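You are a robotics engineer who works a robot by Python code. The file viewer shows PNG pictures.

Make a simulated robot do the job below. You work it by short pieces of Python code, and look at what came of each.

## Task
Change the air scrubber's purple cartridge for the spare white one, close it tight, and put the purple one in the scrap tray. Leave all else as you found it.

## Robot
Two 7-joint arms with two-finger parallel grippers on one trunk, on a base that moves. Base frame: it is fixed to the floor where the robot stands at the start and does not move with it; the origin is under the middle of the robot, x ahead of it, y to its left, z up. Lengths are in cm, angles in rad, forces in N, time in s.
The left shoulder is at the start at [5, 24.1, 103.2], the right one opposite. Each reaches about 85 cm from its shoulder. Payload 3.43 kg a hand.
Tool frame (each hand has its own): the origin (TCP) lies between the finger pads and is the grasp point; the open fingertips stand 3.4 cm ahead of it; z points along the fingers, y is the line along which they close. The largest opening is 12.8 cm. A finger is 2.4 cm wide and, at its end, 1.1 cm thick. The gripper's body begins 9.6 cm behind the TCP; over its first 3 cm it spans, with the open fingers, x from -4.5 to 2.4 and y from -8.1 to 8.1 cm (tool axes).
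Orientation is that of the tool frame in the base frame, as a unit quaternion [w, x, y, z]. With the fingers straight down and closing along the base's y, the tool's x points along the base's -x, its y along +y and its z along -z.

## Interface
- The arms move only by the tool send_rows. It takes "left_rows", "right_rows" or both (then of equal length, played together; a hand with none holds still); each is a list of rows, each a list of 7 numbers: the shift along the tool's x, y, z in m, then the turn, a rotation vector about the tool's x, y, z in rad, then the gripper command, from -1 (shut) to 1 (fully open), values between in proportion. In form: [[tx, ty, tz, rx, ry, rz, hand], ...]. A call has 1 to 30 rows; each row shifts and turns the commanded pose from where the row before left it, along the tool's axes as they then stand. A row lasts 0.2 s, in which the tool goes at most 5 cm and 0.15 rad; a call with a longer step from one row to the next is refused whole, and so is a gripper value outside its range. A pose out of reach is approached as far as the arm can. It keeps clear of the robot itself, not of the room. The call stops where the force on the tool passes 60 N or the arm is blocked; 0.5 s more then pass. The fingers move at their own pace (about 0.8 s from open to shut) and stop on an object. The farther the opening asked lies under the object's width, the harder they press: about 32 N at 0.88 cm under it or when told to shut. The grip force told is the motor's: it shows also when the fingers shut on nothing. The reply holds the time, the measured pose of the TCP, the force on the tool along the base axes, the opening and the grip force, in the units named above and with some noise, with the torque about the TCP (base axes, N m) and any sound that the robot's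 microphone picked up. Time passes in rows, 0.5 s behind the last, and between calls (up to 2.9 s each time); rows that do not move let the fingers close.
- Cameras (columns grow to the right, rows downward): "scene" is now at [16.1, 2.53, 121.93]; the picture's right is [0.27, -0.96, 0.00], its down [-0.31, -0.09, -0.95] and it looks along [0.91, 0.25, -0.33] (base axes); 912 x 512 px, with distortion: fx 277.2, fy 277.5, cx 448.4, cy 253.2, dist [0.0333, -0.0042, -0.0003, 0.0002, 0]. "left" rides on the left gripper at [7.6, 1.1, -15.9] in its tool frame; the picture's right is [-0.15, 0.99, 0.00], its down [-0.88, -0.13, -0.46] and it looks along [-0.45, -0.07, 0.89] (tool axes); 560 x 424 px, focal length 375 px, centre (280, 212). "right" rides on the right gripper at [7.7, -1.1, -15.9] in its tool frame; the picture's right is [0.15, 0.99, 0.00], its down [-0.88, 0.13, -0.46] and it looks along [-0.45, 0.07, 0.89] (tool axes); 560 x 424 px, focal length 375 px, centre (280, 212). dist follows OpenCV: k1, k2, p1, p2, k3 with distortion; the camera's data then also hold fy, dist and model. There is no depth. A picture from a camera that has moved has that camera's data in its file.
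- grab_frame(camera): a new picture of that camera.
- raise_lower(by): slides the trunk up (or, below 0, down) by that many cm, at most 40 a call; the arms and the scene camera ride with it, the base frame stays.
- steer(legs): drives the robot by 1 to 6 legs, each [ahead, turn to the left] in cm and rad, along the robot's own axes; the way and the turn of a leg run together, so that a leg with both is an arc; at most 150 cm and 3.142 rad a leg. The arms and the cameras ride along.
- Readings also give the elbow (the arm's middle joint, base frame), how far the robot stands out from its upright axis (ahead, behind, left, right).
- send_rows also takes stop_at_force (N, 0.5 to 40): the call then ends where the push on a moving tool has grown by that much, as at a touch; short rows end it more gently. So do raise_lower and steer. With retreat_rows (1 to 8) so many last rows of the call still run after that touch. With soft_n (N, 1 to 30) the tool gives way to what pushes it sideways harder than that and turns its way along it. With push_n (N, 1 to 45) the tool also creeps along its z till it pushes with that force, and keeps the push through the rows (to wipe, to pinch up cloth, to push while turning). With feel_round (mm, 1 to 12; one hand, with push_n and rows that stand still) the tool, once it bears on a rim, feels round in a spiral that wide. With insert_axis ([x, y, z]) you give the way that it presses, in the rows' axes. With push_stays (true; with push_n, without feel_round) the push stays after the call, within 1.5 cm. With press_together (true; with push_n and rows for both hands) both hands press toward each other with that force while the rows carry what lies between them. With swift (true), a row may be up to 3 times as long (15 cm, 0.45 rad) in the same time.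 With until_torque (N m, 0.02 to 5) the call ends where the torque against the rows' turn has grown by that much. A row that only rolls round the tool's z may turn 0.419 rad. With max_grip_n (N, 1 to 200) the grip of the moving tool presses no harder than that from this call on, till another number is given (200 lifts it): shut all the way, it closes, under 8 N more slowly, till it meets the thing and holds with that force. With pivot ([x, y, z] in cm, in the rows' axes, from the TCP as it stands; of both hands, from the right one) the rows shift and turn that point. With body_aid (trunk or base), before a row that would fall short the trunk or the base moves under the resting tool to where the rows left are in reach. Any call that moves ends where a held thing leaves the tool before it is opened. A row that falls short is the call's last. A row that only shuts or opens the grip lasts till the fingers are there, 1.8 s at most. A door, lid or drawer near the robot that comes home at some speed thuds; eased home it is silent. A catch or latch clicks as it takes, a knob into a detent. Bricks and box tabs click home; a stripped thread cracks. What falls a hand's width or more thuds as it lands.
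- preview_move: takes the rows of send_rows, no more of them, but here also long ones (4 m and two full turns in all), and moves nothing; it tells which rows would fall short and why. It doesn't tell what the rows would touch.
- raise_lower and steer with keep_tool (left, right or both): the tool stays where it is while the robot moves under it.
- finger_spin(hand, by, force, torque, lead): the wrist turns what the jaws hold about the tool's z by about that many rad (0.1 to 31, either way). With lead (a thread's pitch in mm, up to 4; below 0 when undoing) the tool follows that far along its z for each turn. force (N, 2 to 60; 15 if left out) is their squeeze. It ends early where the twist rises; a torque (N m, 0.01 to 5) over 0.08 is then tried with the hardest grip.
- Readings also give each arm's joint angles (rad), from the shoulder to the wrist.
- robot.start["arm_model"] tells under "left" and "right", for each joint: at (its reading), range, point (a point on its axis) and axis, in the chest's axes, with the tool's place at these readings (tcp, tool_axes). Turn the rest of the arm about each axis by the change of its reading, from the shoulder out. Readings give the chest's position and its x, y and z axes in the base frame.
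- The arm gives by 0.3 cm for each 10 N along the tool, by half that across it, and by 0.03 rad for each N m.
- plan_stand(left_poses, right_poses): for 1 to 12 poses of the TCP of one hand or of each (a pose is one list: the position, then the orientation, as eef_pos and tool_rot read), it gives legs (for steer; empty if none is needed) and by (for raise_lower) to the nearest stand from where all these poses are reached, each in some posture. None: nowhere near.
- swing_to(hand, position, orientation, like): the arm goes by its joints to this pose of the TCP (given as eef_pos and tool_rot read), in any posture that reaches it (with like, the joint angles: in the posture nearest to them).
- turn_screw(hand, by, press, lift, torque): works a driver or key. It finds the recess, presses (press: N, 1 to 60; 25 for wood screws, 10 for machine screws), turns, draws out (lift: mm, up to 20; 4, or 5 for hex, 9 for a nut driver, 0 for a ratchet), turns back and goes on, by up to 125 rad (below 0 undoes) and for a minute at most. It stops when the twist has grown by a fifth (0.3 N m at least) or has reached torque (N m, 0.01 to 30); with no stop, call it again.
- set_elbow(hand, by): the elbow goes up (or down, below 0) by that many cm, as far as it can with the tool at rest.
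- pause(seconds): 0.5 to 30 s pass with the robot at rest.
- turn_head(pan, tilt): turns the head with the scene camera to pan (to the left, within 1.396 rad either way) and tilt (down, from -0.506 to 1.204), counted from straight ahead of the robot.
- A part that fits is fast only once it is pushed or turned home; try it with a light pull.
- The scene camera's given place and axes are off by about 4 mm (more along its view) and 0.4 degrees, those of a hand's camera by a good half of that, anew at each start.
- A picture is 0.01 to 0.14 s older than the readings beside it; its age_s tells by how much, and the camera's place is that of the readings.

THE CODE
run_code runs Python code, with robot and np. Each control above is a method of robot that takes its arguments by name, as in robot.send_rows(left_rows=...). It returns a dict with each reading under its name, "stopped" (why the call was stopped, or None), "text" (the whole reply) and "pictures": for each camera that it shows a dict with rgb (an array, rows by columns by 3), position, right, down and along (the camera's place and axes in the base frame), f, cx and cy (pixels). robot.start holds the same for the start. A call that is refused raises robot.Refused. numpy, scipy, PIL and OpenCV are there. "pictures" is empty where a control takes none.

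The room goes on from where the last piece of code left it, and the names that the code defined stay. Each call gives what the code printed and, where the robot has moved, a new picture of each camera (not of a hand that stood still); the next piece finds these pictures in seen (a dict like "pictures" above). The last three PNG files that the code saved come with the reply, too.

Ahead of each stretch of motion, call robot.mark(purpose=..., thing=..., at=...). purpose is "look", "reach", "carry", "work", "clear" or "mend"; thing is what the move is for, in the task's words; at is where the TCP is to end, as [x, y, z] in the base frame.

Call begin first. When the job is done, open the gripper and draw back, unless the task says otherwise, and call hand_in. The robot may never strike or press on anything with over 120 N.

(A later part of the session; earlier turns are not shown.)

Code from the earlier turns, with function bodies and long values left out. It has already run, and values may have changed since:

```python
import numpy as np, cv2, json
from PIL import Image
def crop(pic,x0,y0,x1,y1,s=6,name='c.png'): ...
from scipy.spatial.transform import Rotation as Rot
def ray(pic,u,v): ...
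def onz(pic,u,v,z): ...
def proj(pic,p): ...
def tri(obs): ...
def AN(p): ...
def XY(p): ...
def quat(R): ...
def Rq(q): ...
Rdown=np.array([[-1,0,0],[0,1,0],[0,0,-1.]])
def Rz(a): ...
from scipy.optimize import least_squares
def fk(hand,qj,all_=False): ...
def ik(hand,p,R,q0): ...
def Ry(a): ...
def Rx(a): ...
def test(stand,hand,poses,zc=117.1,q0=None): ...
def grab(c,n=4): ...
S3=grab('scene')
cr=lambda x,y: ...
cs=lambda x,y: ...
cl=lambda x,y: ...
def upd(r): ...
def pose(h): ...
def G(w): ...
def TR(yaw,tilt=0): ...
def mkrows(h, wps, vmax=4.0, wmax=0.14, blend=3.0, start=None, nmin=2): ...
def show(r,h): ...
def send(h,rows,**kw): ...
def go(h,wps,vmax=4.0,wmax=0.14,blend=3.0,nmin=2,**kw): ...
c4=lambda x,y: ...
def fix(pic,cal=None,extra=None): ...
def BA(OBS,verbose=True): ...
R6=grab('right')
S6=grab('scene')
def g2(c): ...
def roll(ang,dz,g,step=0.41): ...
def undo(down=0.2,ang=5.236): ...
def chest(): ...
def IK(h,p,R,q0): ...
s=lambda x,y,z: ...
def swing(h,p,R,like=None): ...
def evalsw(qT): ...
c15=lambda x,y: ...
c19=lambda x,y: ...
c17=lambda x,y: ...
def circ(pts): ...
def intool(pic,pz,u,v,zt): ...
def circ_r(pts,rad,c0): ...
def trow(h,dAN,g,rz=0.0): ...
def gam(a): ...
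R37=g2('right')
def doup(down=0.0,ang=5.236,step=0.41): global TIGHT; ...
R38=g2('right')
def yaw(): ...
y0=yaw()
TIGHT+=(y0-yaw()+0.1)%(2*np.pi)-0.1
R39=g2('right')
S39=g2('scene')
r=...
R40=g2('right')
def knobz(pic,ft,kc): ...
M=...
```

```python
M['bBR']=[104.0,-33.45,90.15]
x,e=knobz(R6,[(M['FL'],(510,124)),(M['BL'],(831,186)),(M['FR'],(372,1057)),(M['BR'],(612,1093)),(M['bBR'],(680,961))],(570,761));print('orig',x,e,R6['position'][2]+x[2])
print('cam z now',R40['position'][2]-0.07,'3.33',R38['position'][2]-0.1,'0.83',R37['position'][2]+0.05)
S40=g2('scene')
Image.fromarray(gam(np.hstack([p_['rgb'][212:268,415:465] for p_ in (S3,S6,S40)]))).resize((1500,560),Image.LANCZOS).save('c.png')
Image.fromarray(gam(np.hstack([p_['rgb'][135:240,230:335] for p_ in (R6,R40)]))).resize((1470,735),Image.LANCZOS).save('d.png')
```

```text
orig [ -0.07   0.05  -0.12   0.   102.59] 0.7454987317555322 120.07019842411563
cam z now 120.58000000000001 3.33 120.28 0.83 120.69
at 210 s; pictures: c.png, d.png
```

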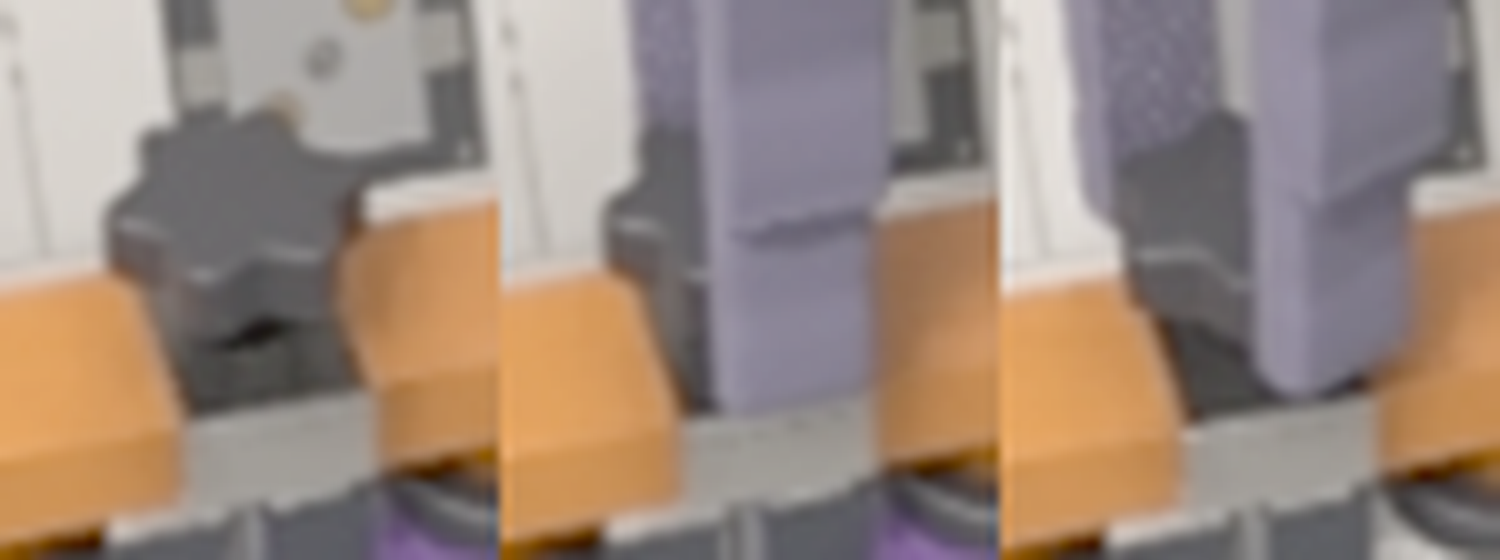

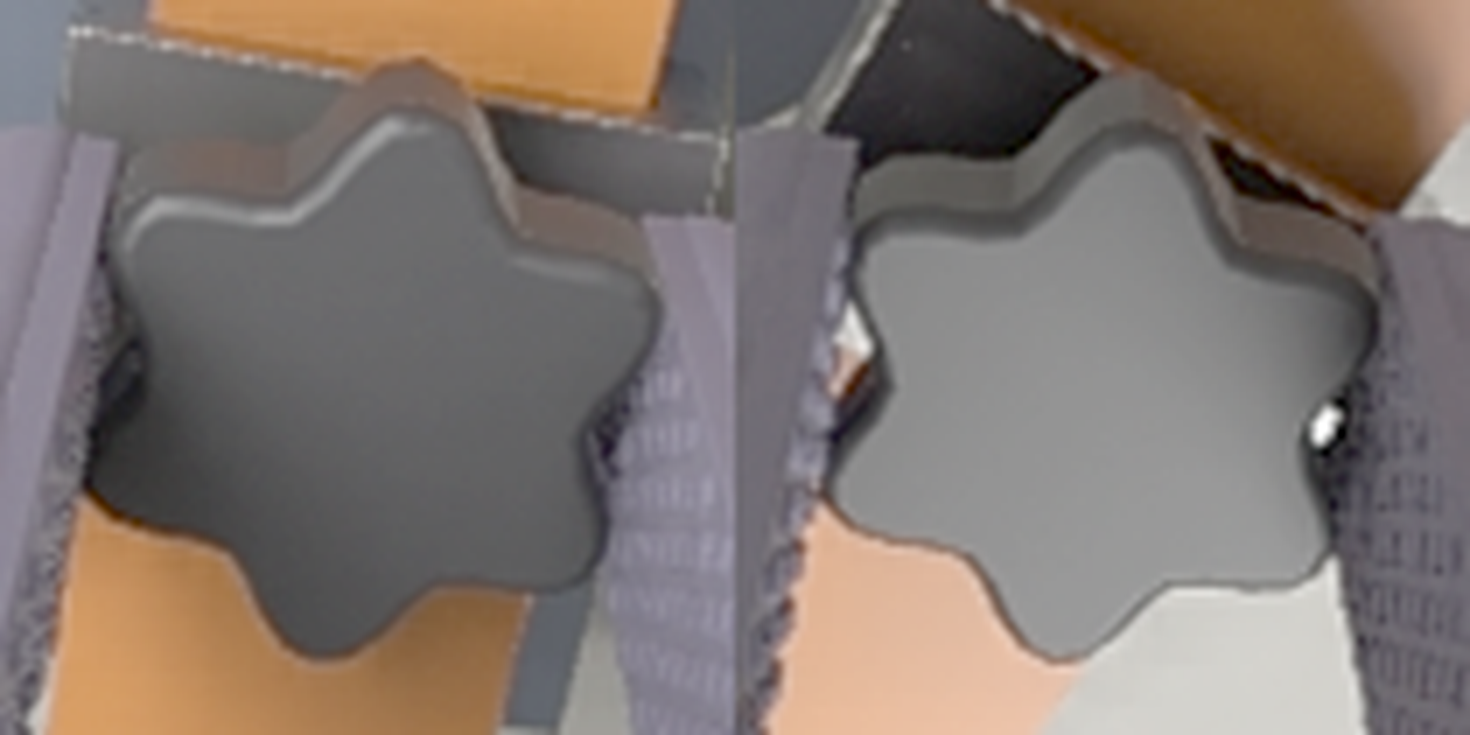

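```python
y0=yaw()
r=send('right',[[0,0,0,0,0,0.04,-1]]*10,until_torque=0.3);print('turned',y0-yaw())
R41=g2('right');crop(R41,140,0,420,280,4,'c.png')
```

```text
t 213.8 stop: stopped in row 8 (right hand): the torque grew by the amount asked; the commanded pose is now the measured one | AN [ 99.48 -23.52 104.62] ypr [1.701, -0.002, -0.004] F [-0.1, -0.9, 1.1] M [0.19, 0.25, -0.15] w 3.88 gf 31.6 q [1.901, 0.148, -1.696, 1.309, -1.236, 1.58, 2.361]
   > right joints allow a turn about the tool's z of: [0.698, -5.411]
   > stopped in row 8 (right hand): the torque grew by the amount asked; the commanded pose is now the measured one
turned 0.26940601486894034
at 214 s; pictures: scene, right, c.png
```

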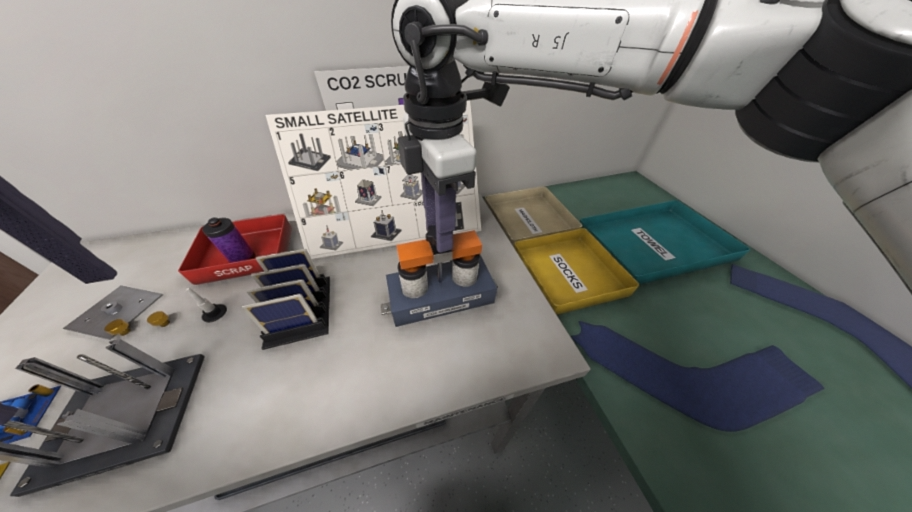

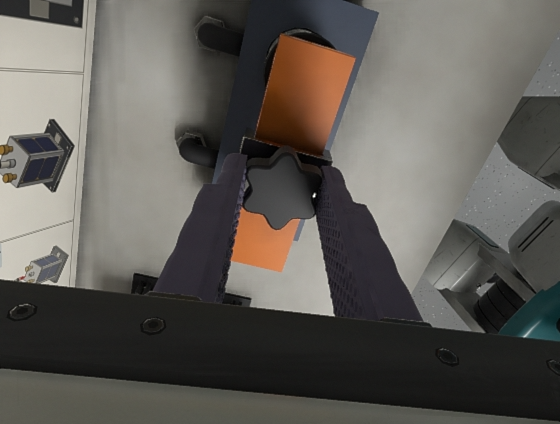

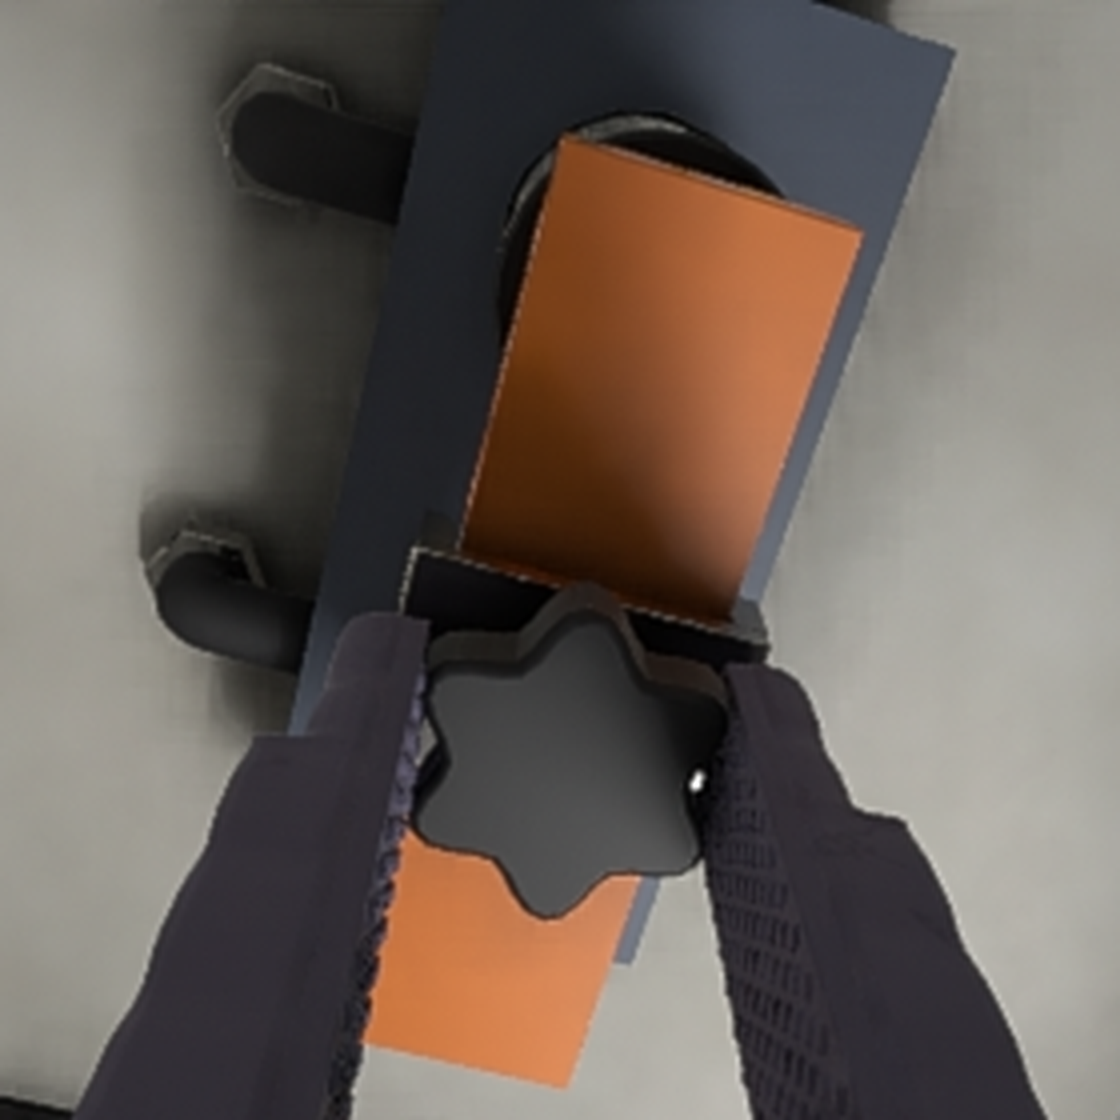

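```python
for i in range(4):
    r=send('right',[[0,0,0,0,0,0.025 if i==0 else 0.02,-1]])
    if r['stopped'] or r['right_moment'][2]>0.55: break
```

```text
t 214.3 stop: None | AN [ 99.48 -23.52 104.62] ypr [1.701, -0.002, -0.004] F [2.4, -0.2, 0.7] M [-0.14, 0.45, 0.49] w 3.88 gf 32.0 q [1.901, 0.148, -1.696, 1.311, -1.237, 1.58, 2.363]
   > right joints allow a turn about the tool's z of: [0.698, -5.411]
t 214.7 stop: None | AN [ 99.48 -23.52 104.61] ypr [1.683, -0.001, -0.002] F [1.7, -1.3, 0.8] M [0.02, 0.32, 0.58] w 3.88 gf 31.8 q [1.901, 0.148, -1.698, 1.309, -1.236, 1.58, 2.381]
   > right joints allow a turn about the tool's z of: [1.047, -5.411]
at 215 s; pictures: scene
```

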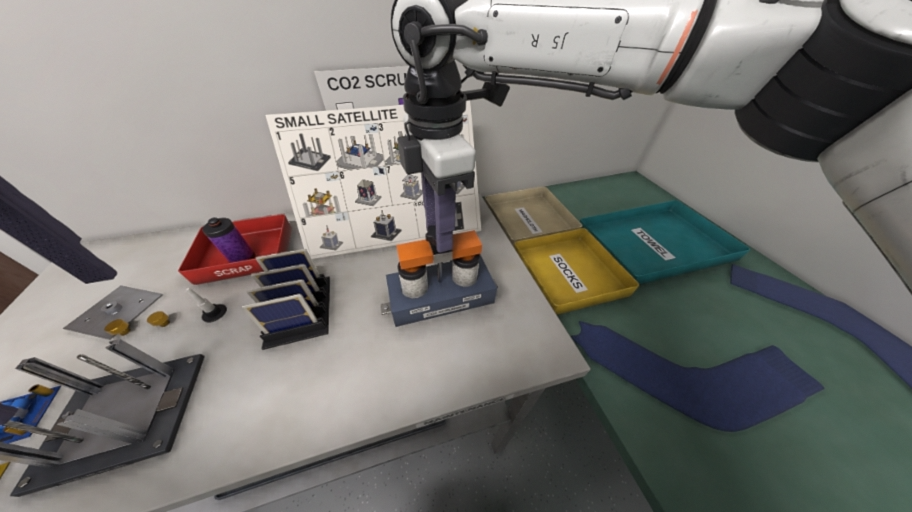

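```python
r=send('right',[[0,0,0,0,0,0.021,-1]]*4)
R42=g2('right');crop(R42,140,0,420,280,4,'c.png')
```

```text
t 215.7 stop: None | AN [ 99.48 -23.52 104.61] ypr [1.597, -0.001, -0.002] F [1.6, -1.0, 0.5] M [0.07, 0.26, 0.67] w 3.89 gf 32.0 q [1.906, 0.145, -1.707, 1.307, -1.23, 1.576, 2.463]
   > right joints allow a turn about the tool's z of: [0.524, -5.411]
at 216 s; pictures: scene, right, c.png
```

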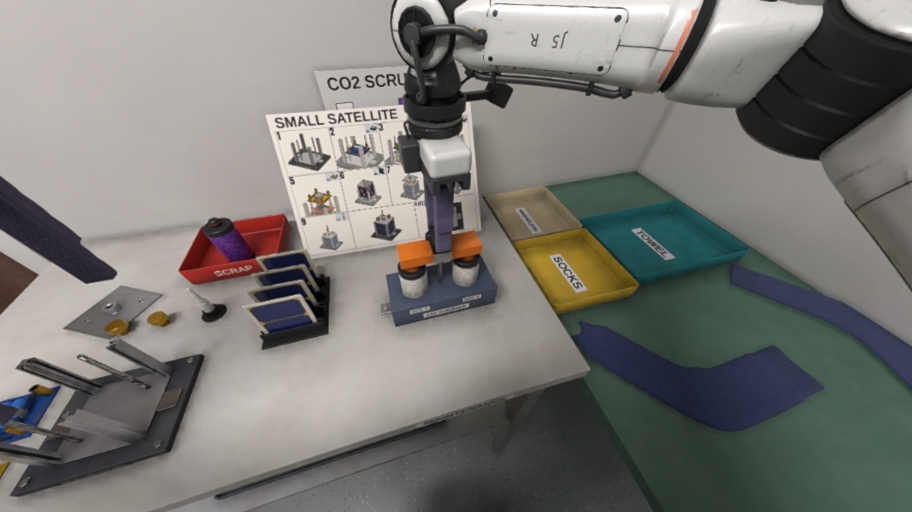

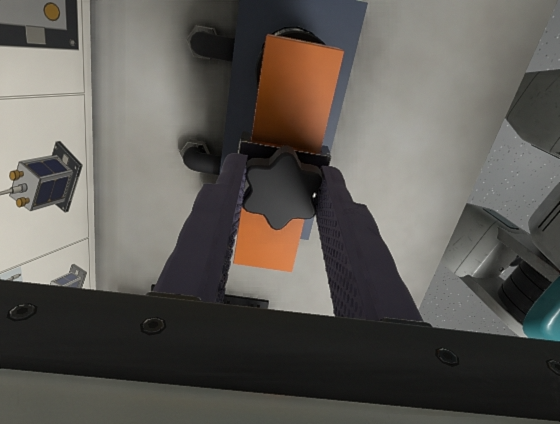

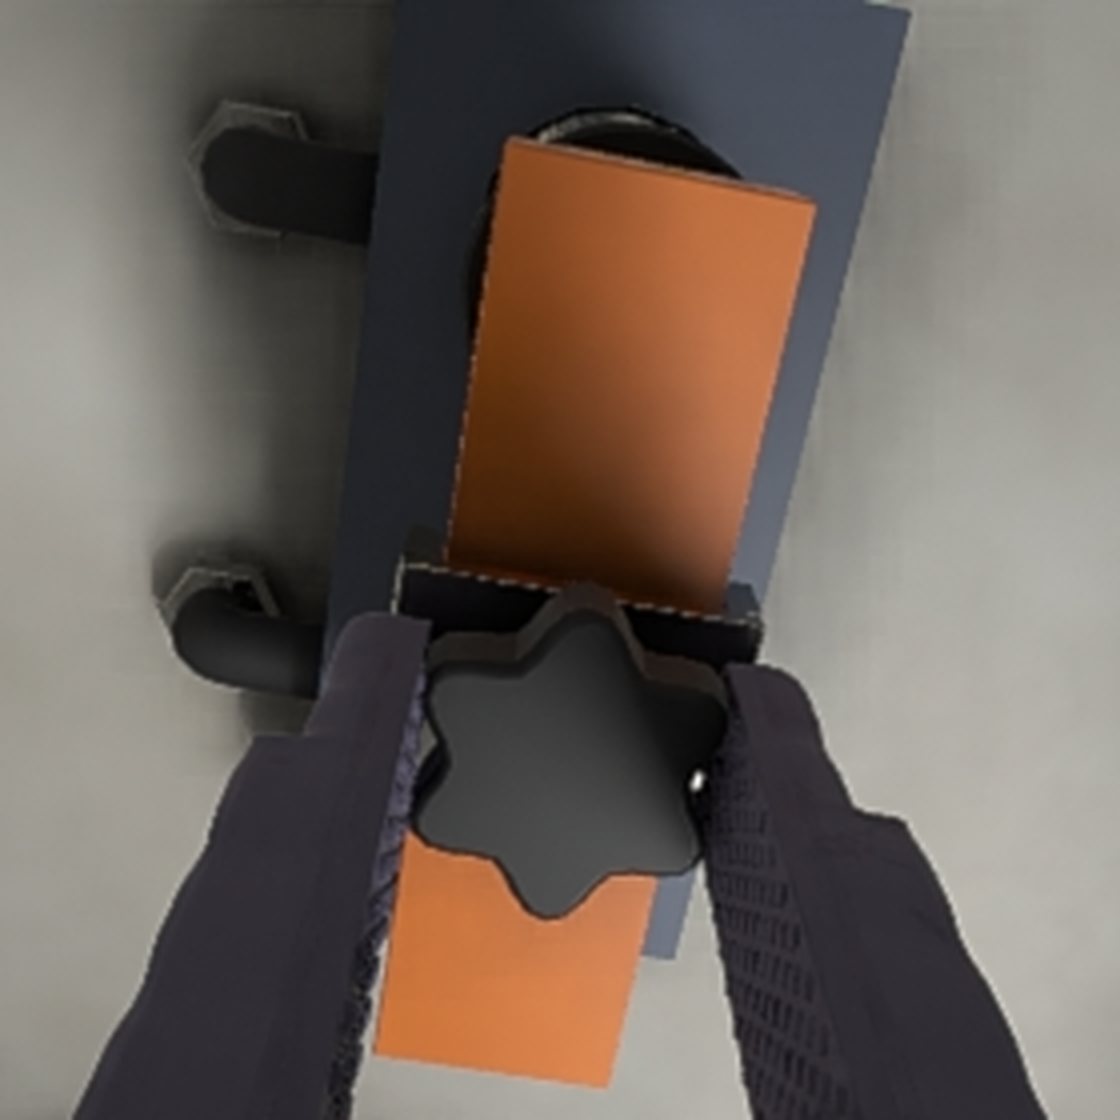

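```python
robot.mark(purpose="clear",thing="scrubber's clamp knob",at=list(XY([87,-38,115])))
r=send('right',[[0,0,0,0,0,0,G(6.5)]])
rows=mkrows('right',[(XY([99.48,-23.52,112]),None,G(9)),(XY([87,-38,115]),None,1.0)],blend=2.5)
pv=robot.preview_move(right_rows=rows)['text'];print(pv)
if pv.startswith('every'): r=send('right',rows)
SE=g2('scene')
Image.fromarray(np.hstack([p_['rgb'][210:330,380:505] for p_ in (S3,SE)])).resize((1500,720),Image.LANCZOS).save('c.png')
Image.fromarray(np.vstack([p_['rgb'][170:512,0:760] for p_ in (S3,SE)])).resize((1520,1368),Image.LANCZOS).save('d.png')
```

```text
t 216.4 stop: None | AN [ 99.48 -23.52 104.59] ypr [1.58, -0.001, -0.002] F [0.2, 0.0, -0.7] M [-0.01, 0.01, 0.02] w 6.49 gf 0.1 q [1.908, 0.145, -1.707, 1.307, -1.229, 1.576, 2.48]
   > left_mean force: [-0.24, -0.01, 0.13]
   > right_mean force: [0.25, 0.35, 0.35]
   > right joints allow a turn about the tool's z of: [0.524, -5.411]
every row is in reach
t 218.5 stop: None | AN [ 86.78 -37.96 114.93] ypr [1.58, -0.002, -0.003] F [0.4, 0.0, 0.4] M [-0.03, 0.03, 0.0] w 12.82 gf 0.0 q [2.128, 0.707, -1.574, 1.798, -1.068, 1.81, 2.494]
   > right joints allow a turn about the tool's z of: [0.524, -5.585]
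at 218 s; pictures: scene, right, c.png, d.png
```

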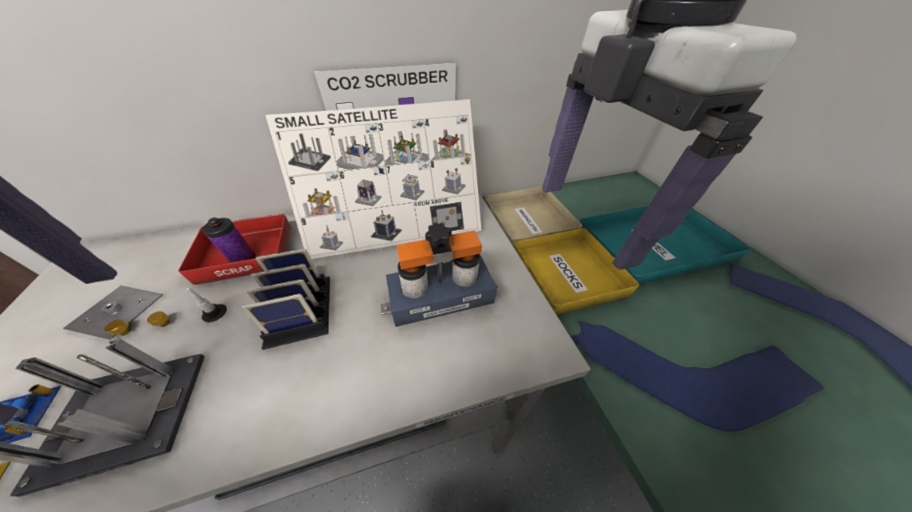

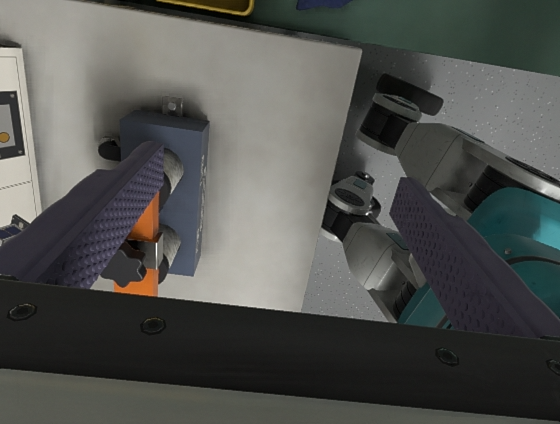

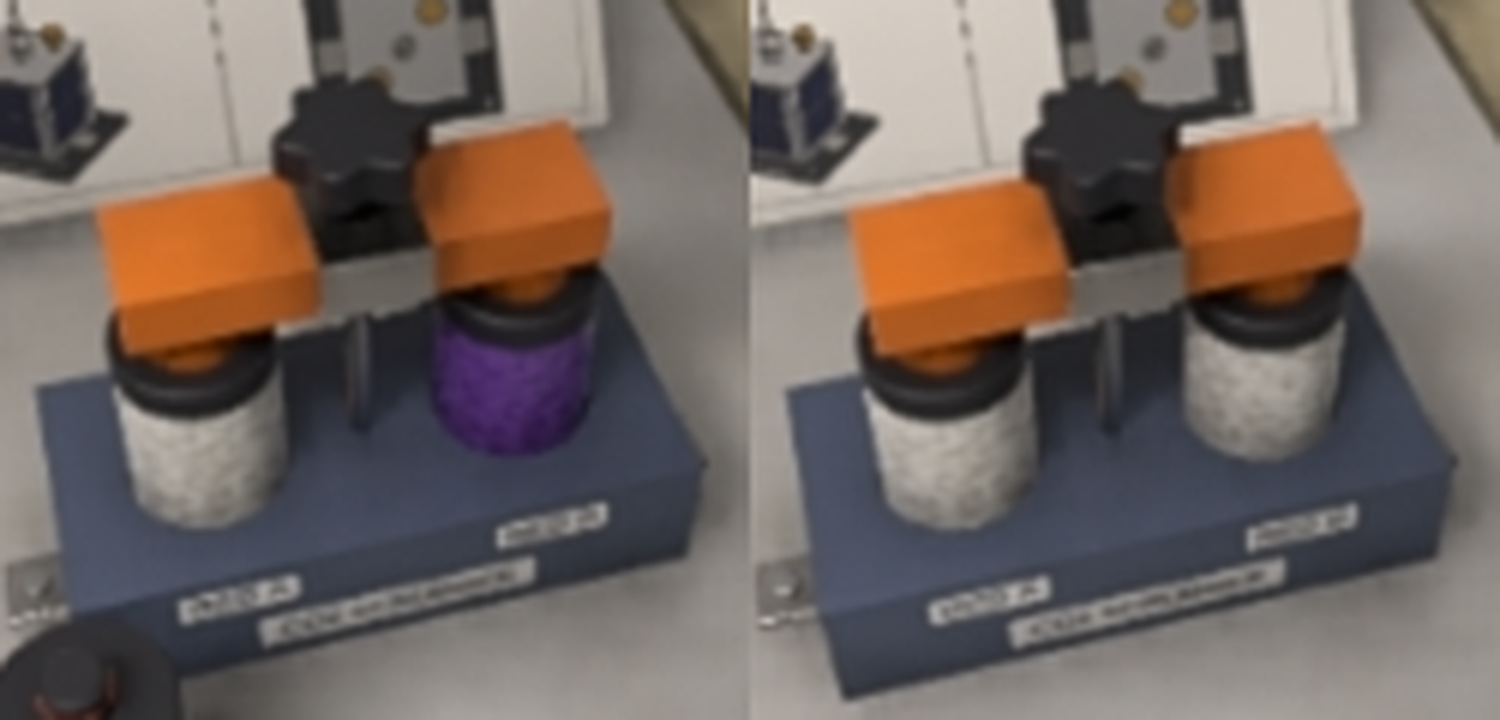

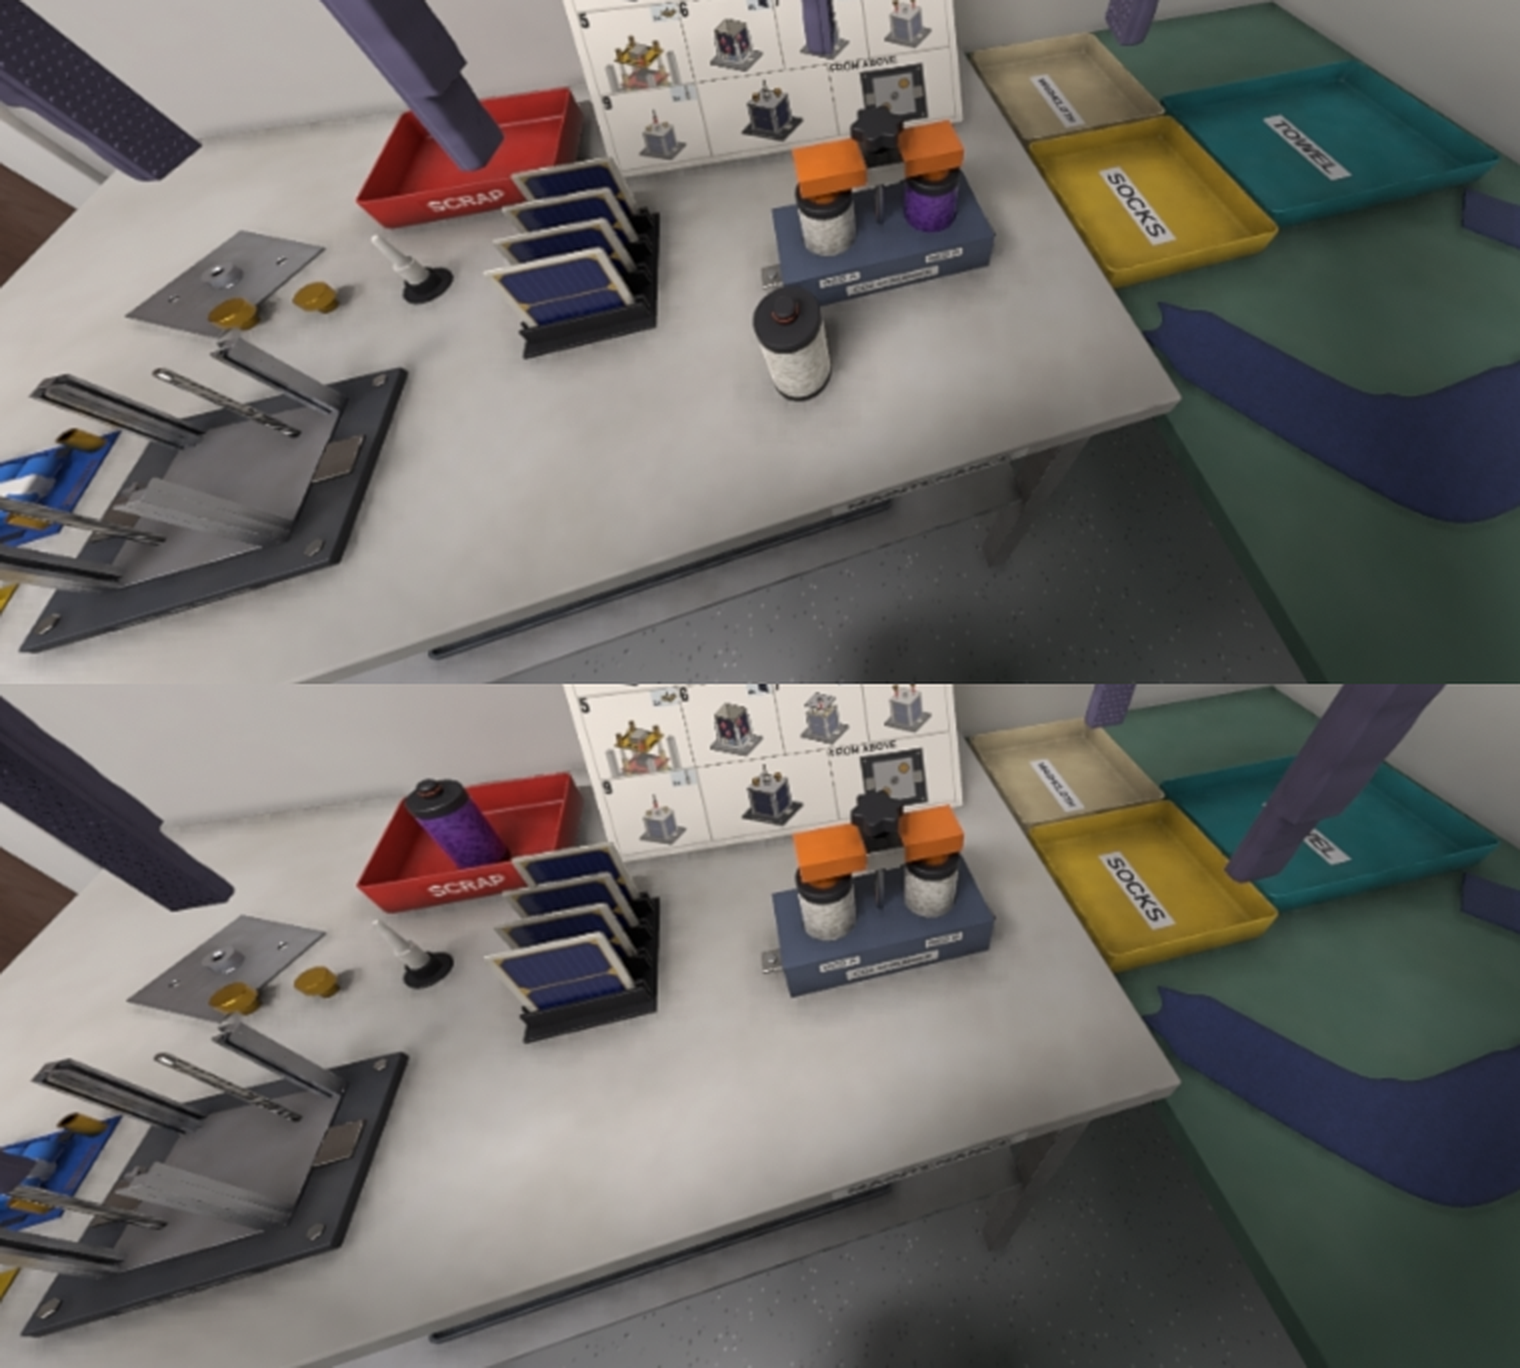

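Request:
hand_in()

```text
Handed in.
```

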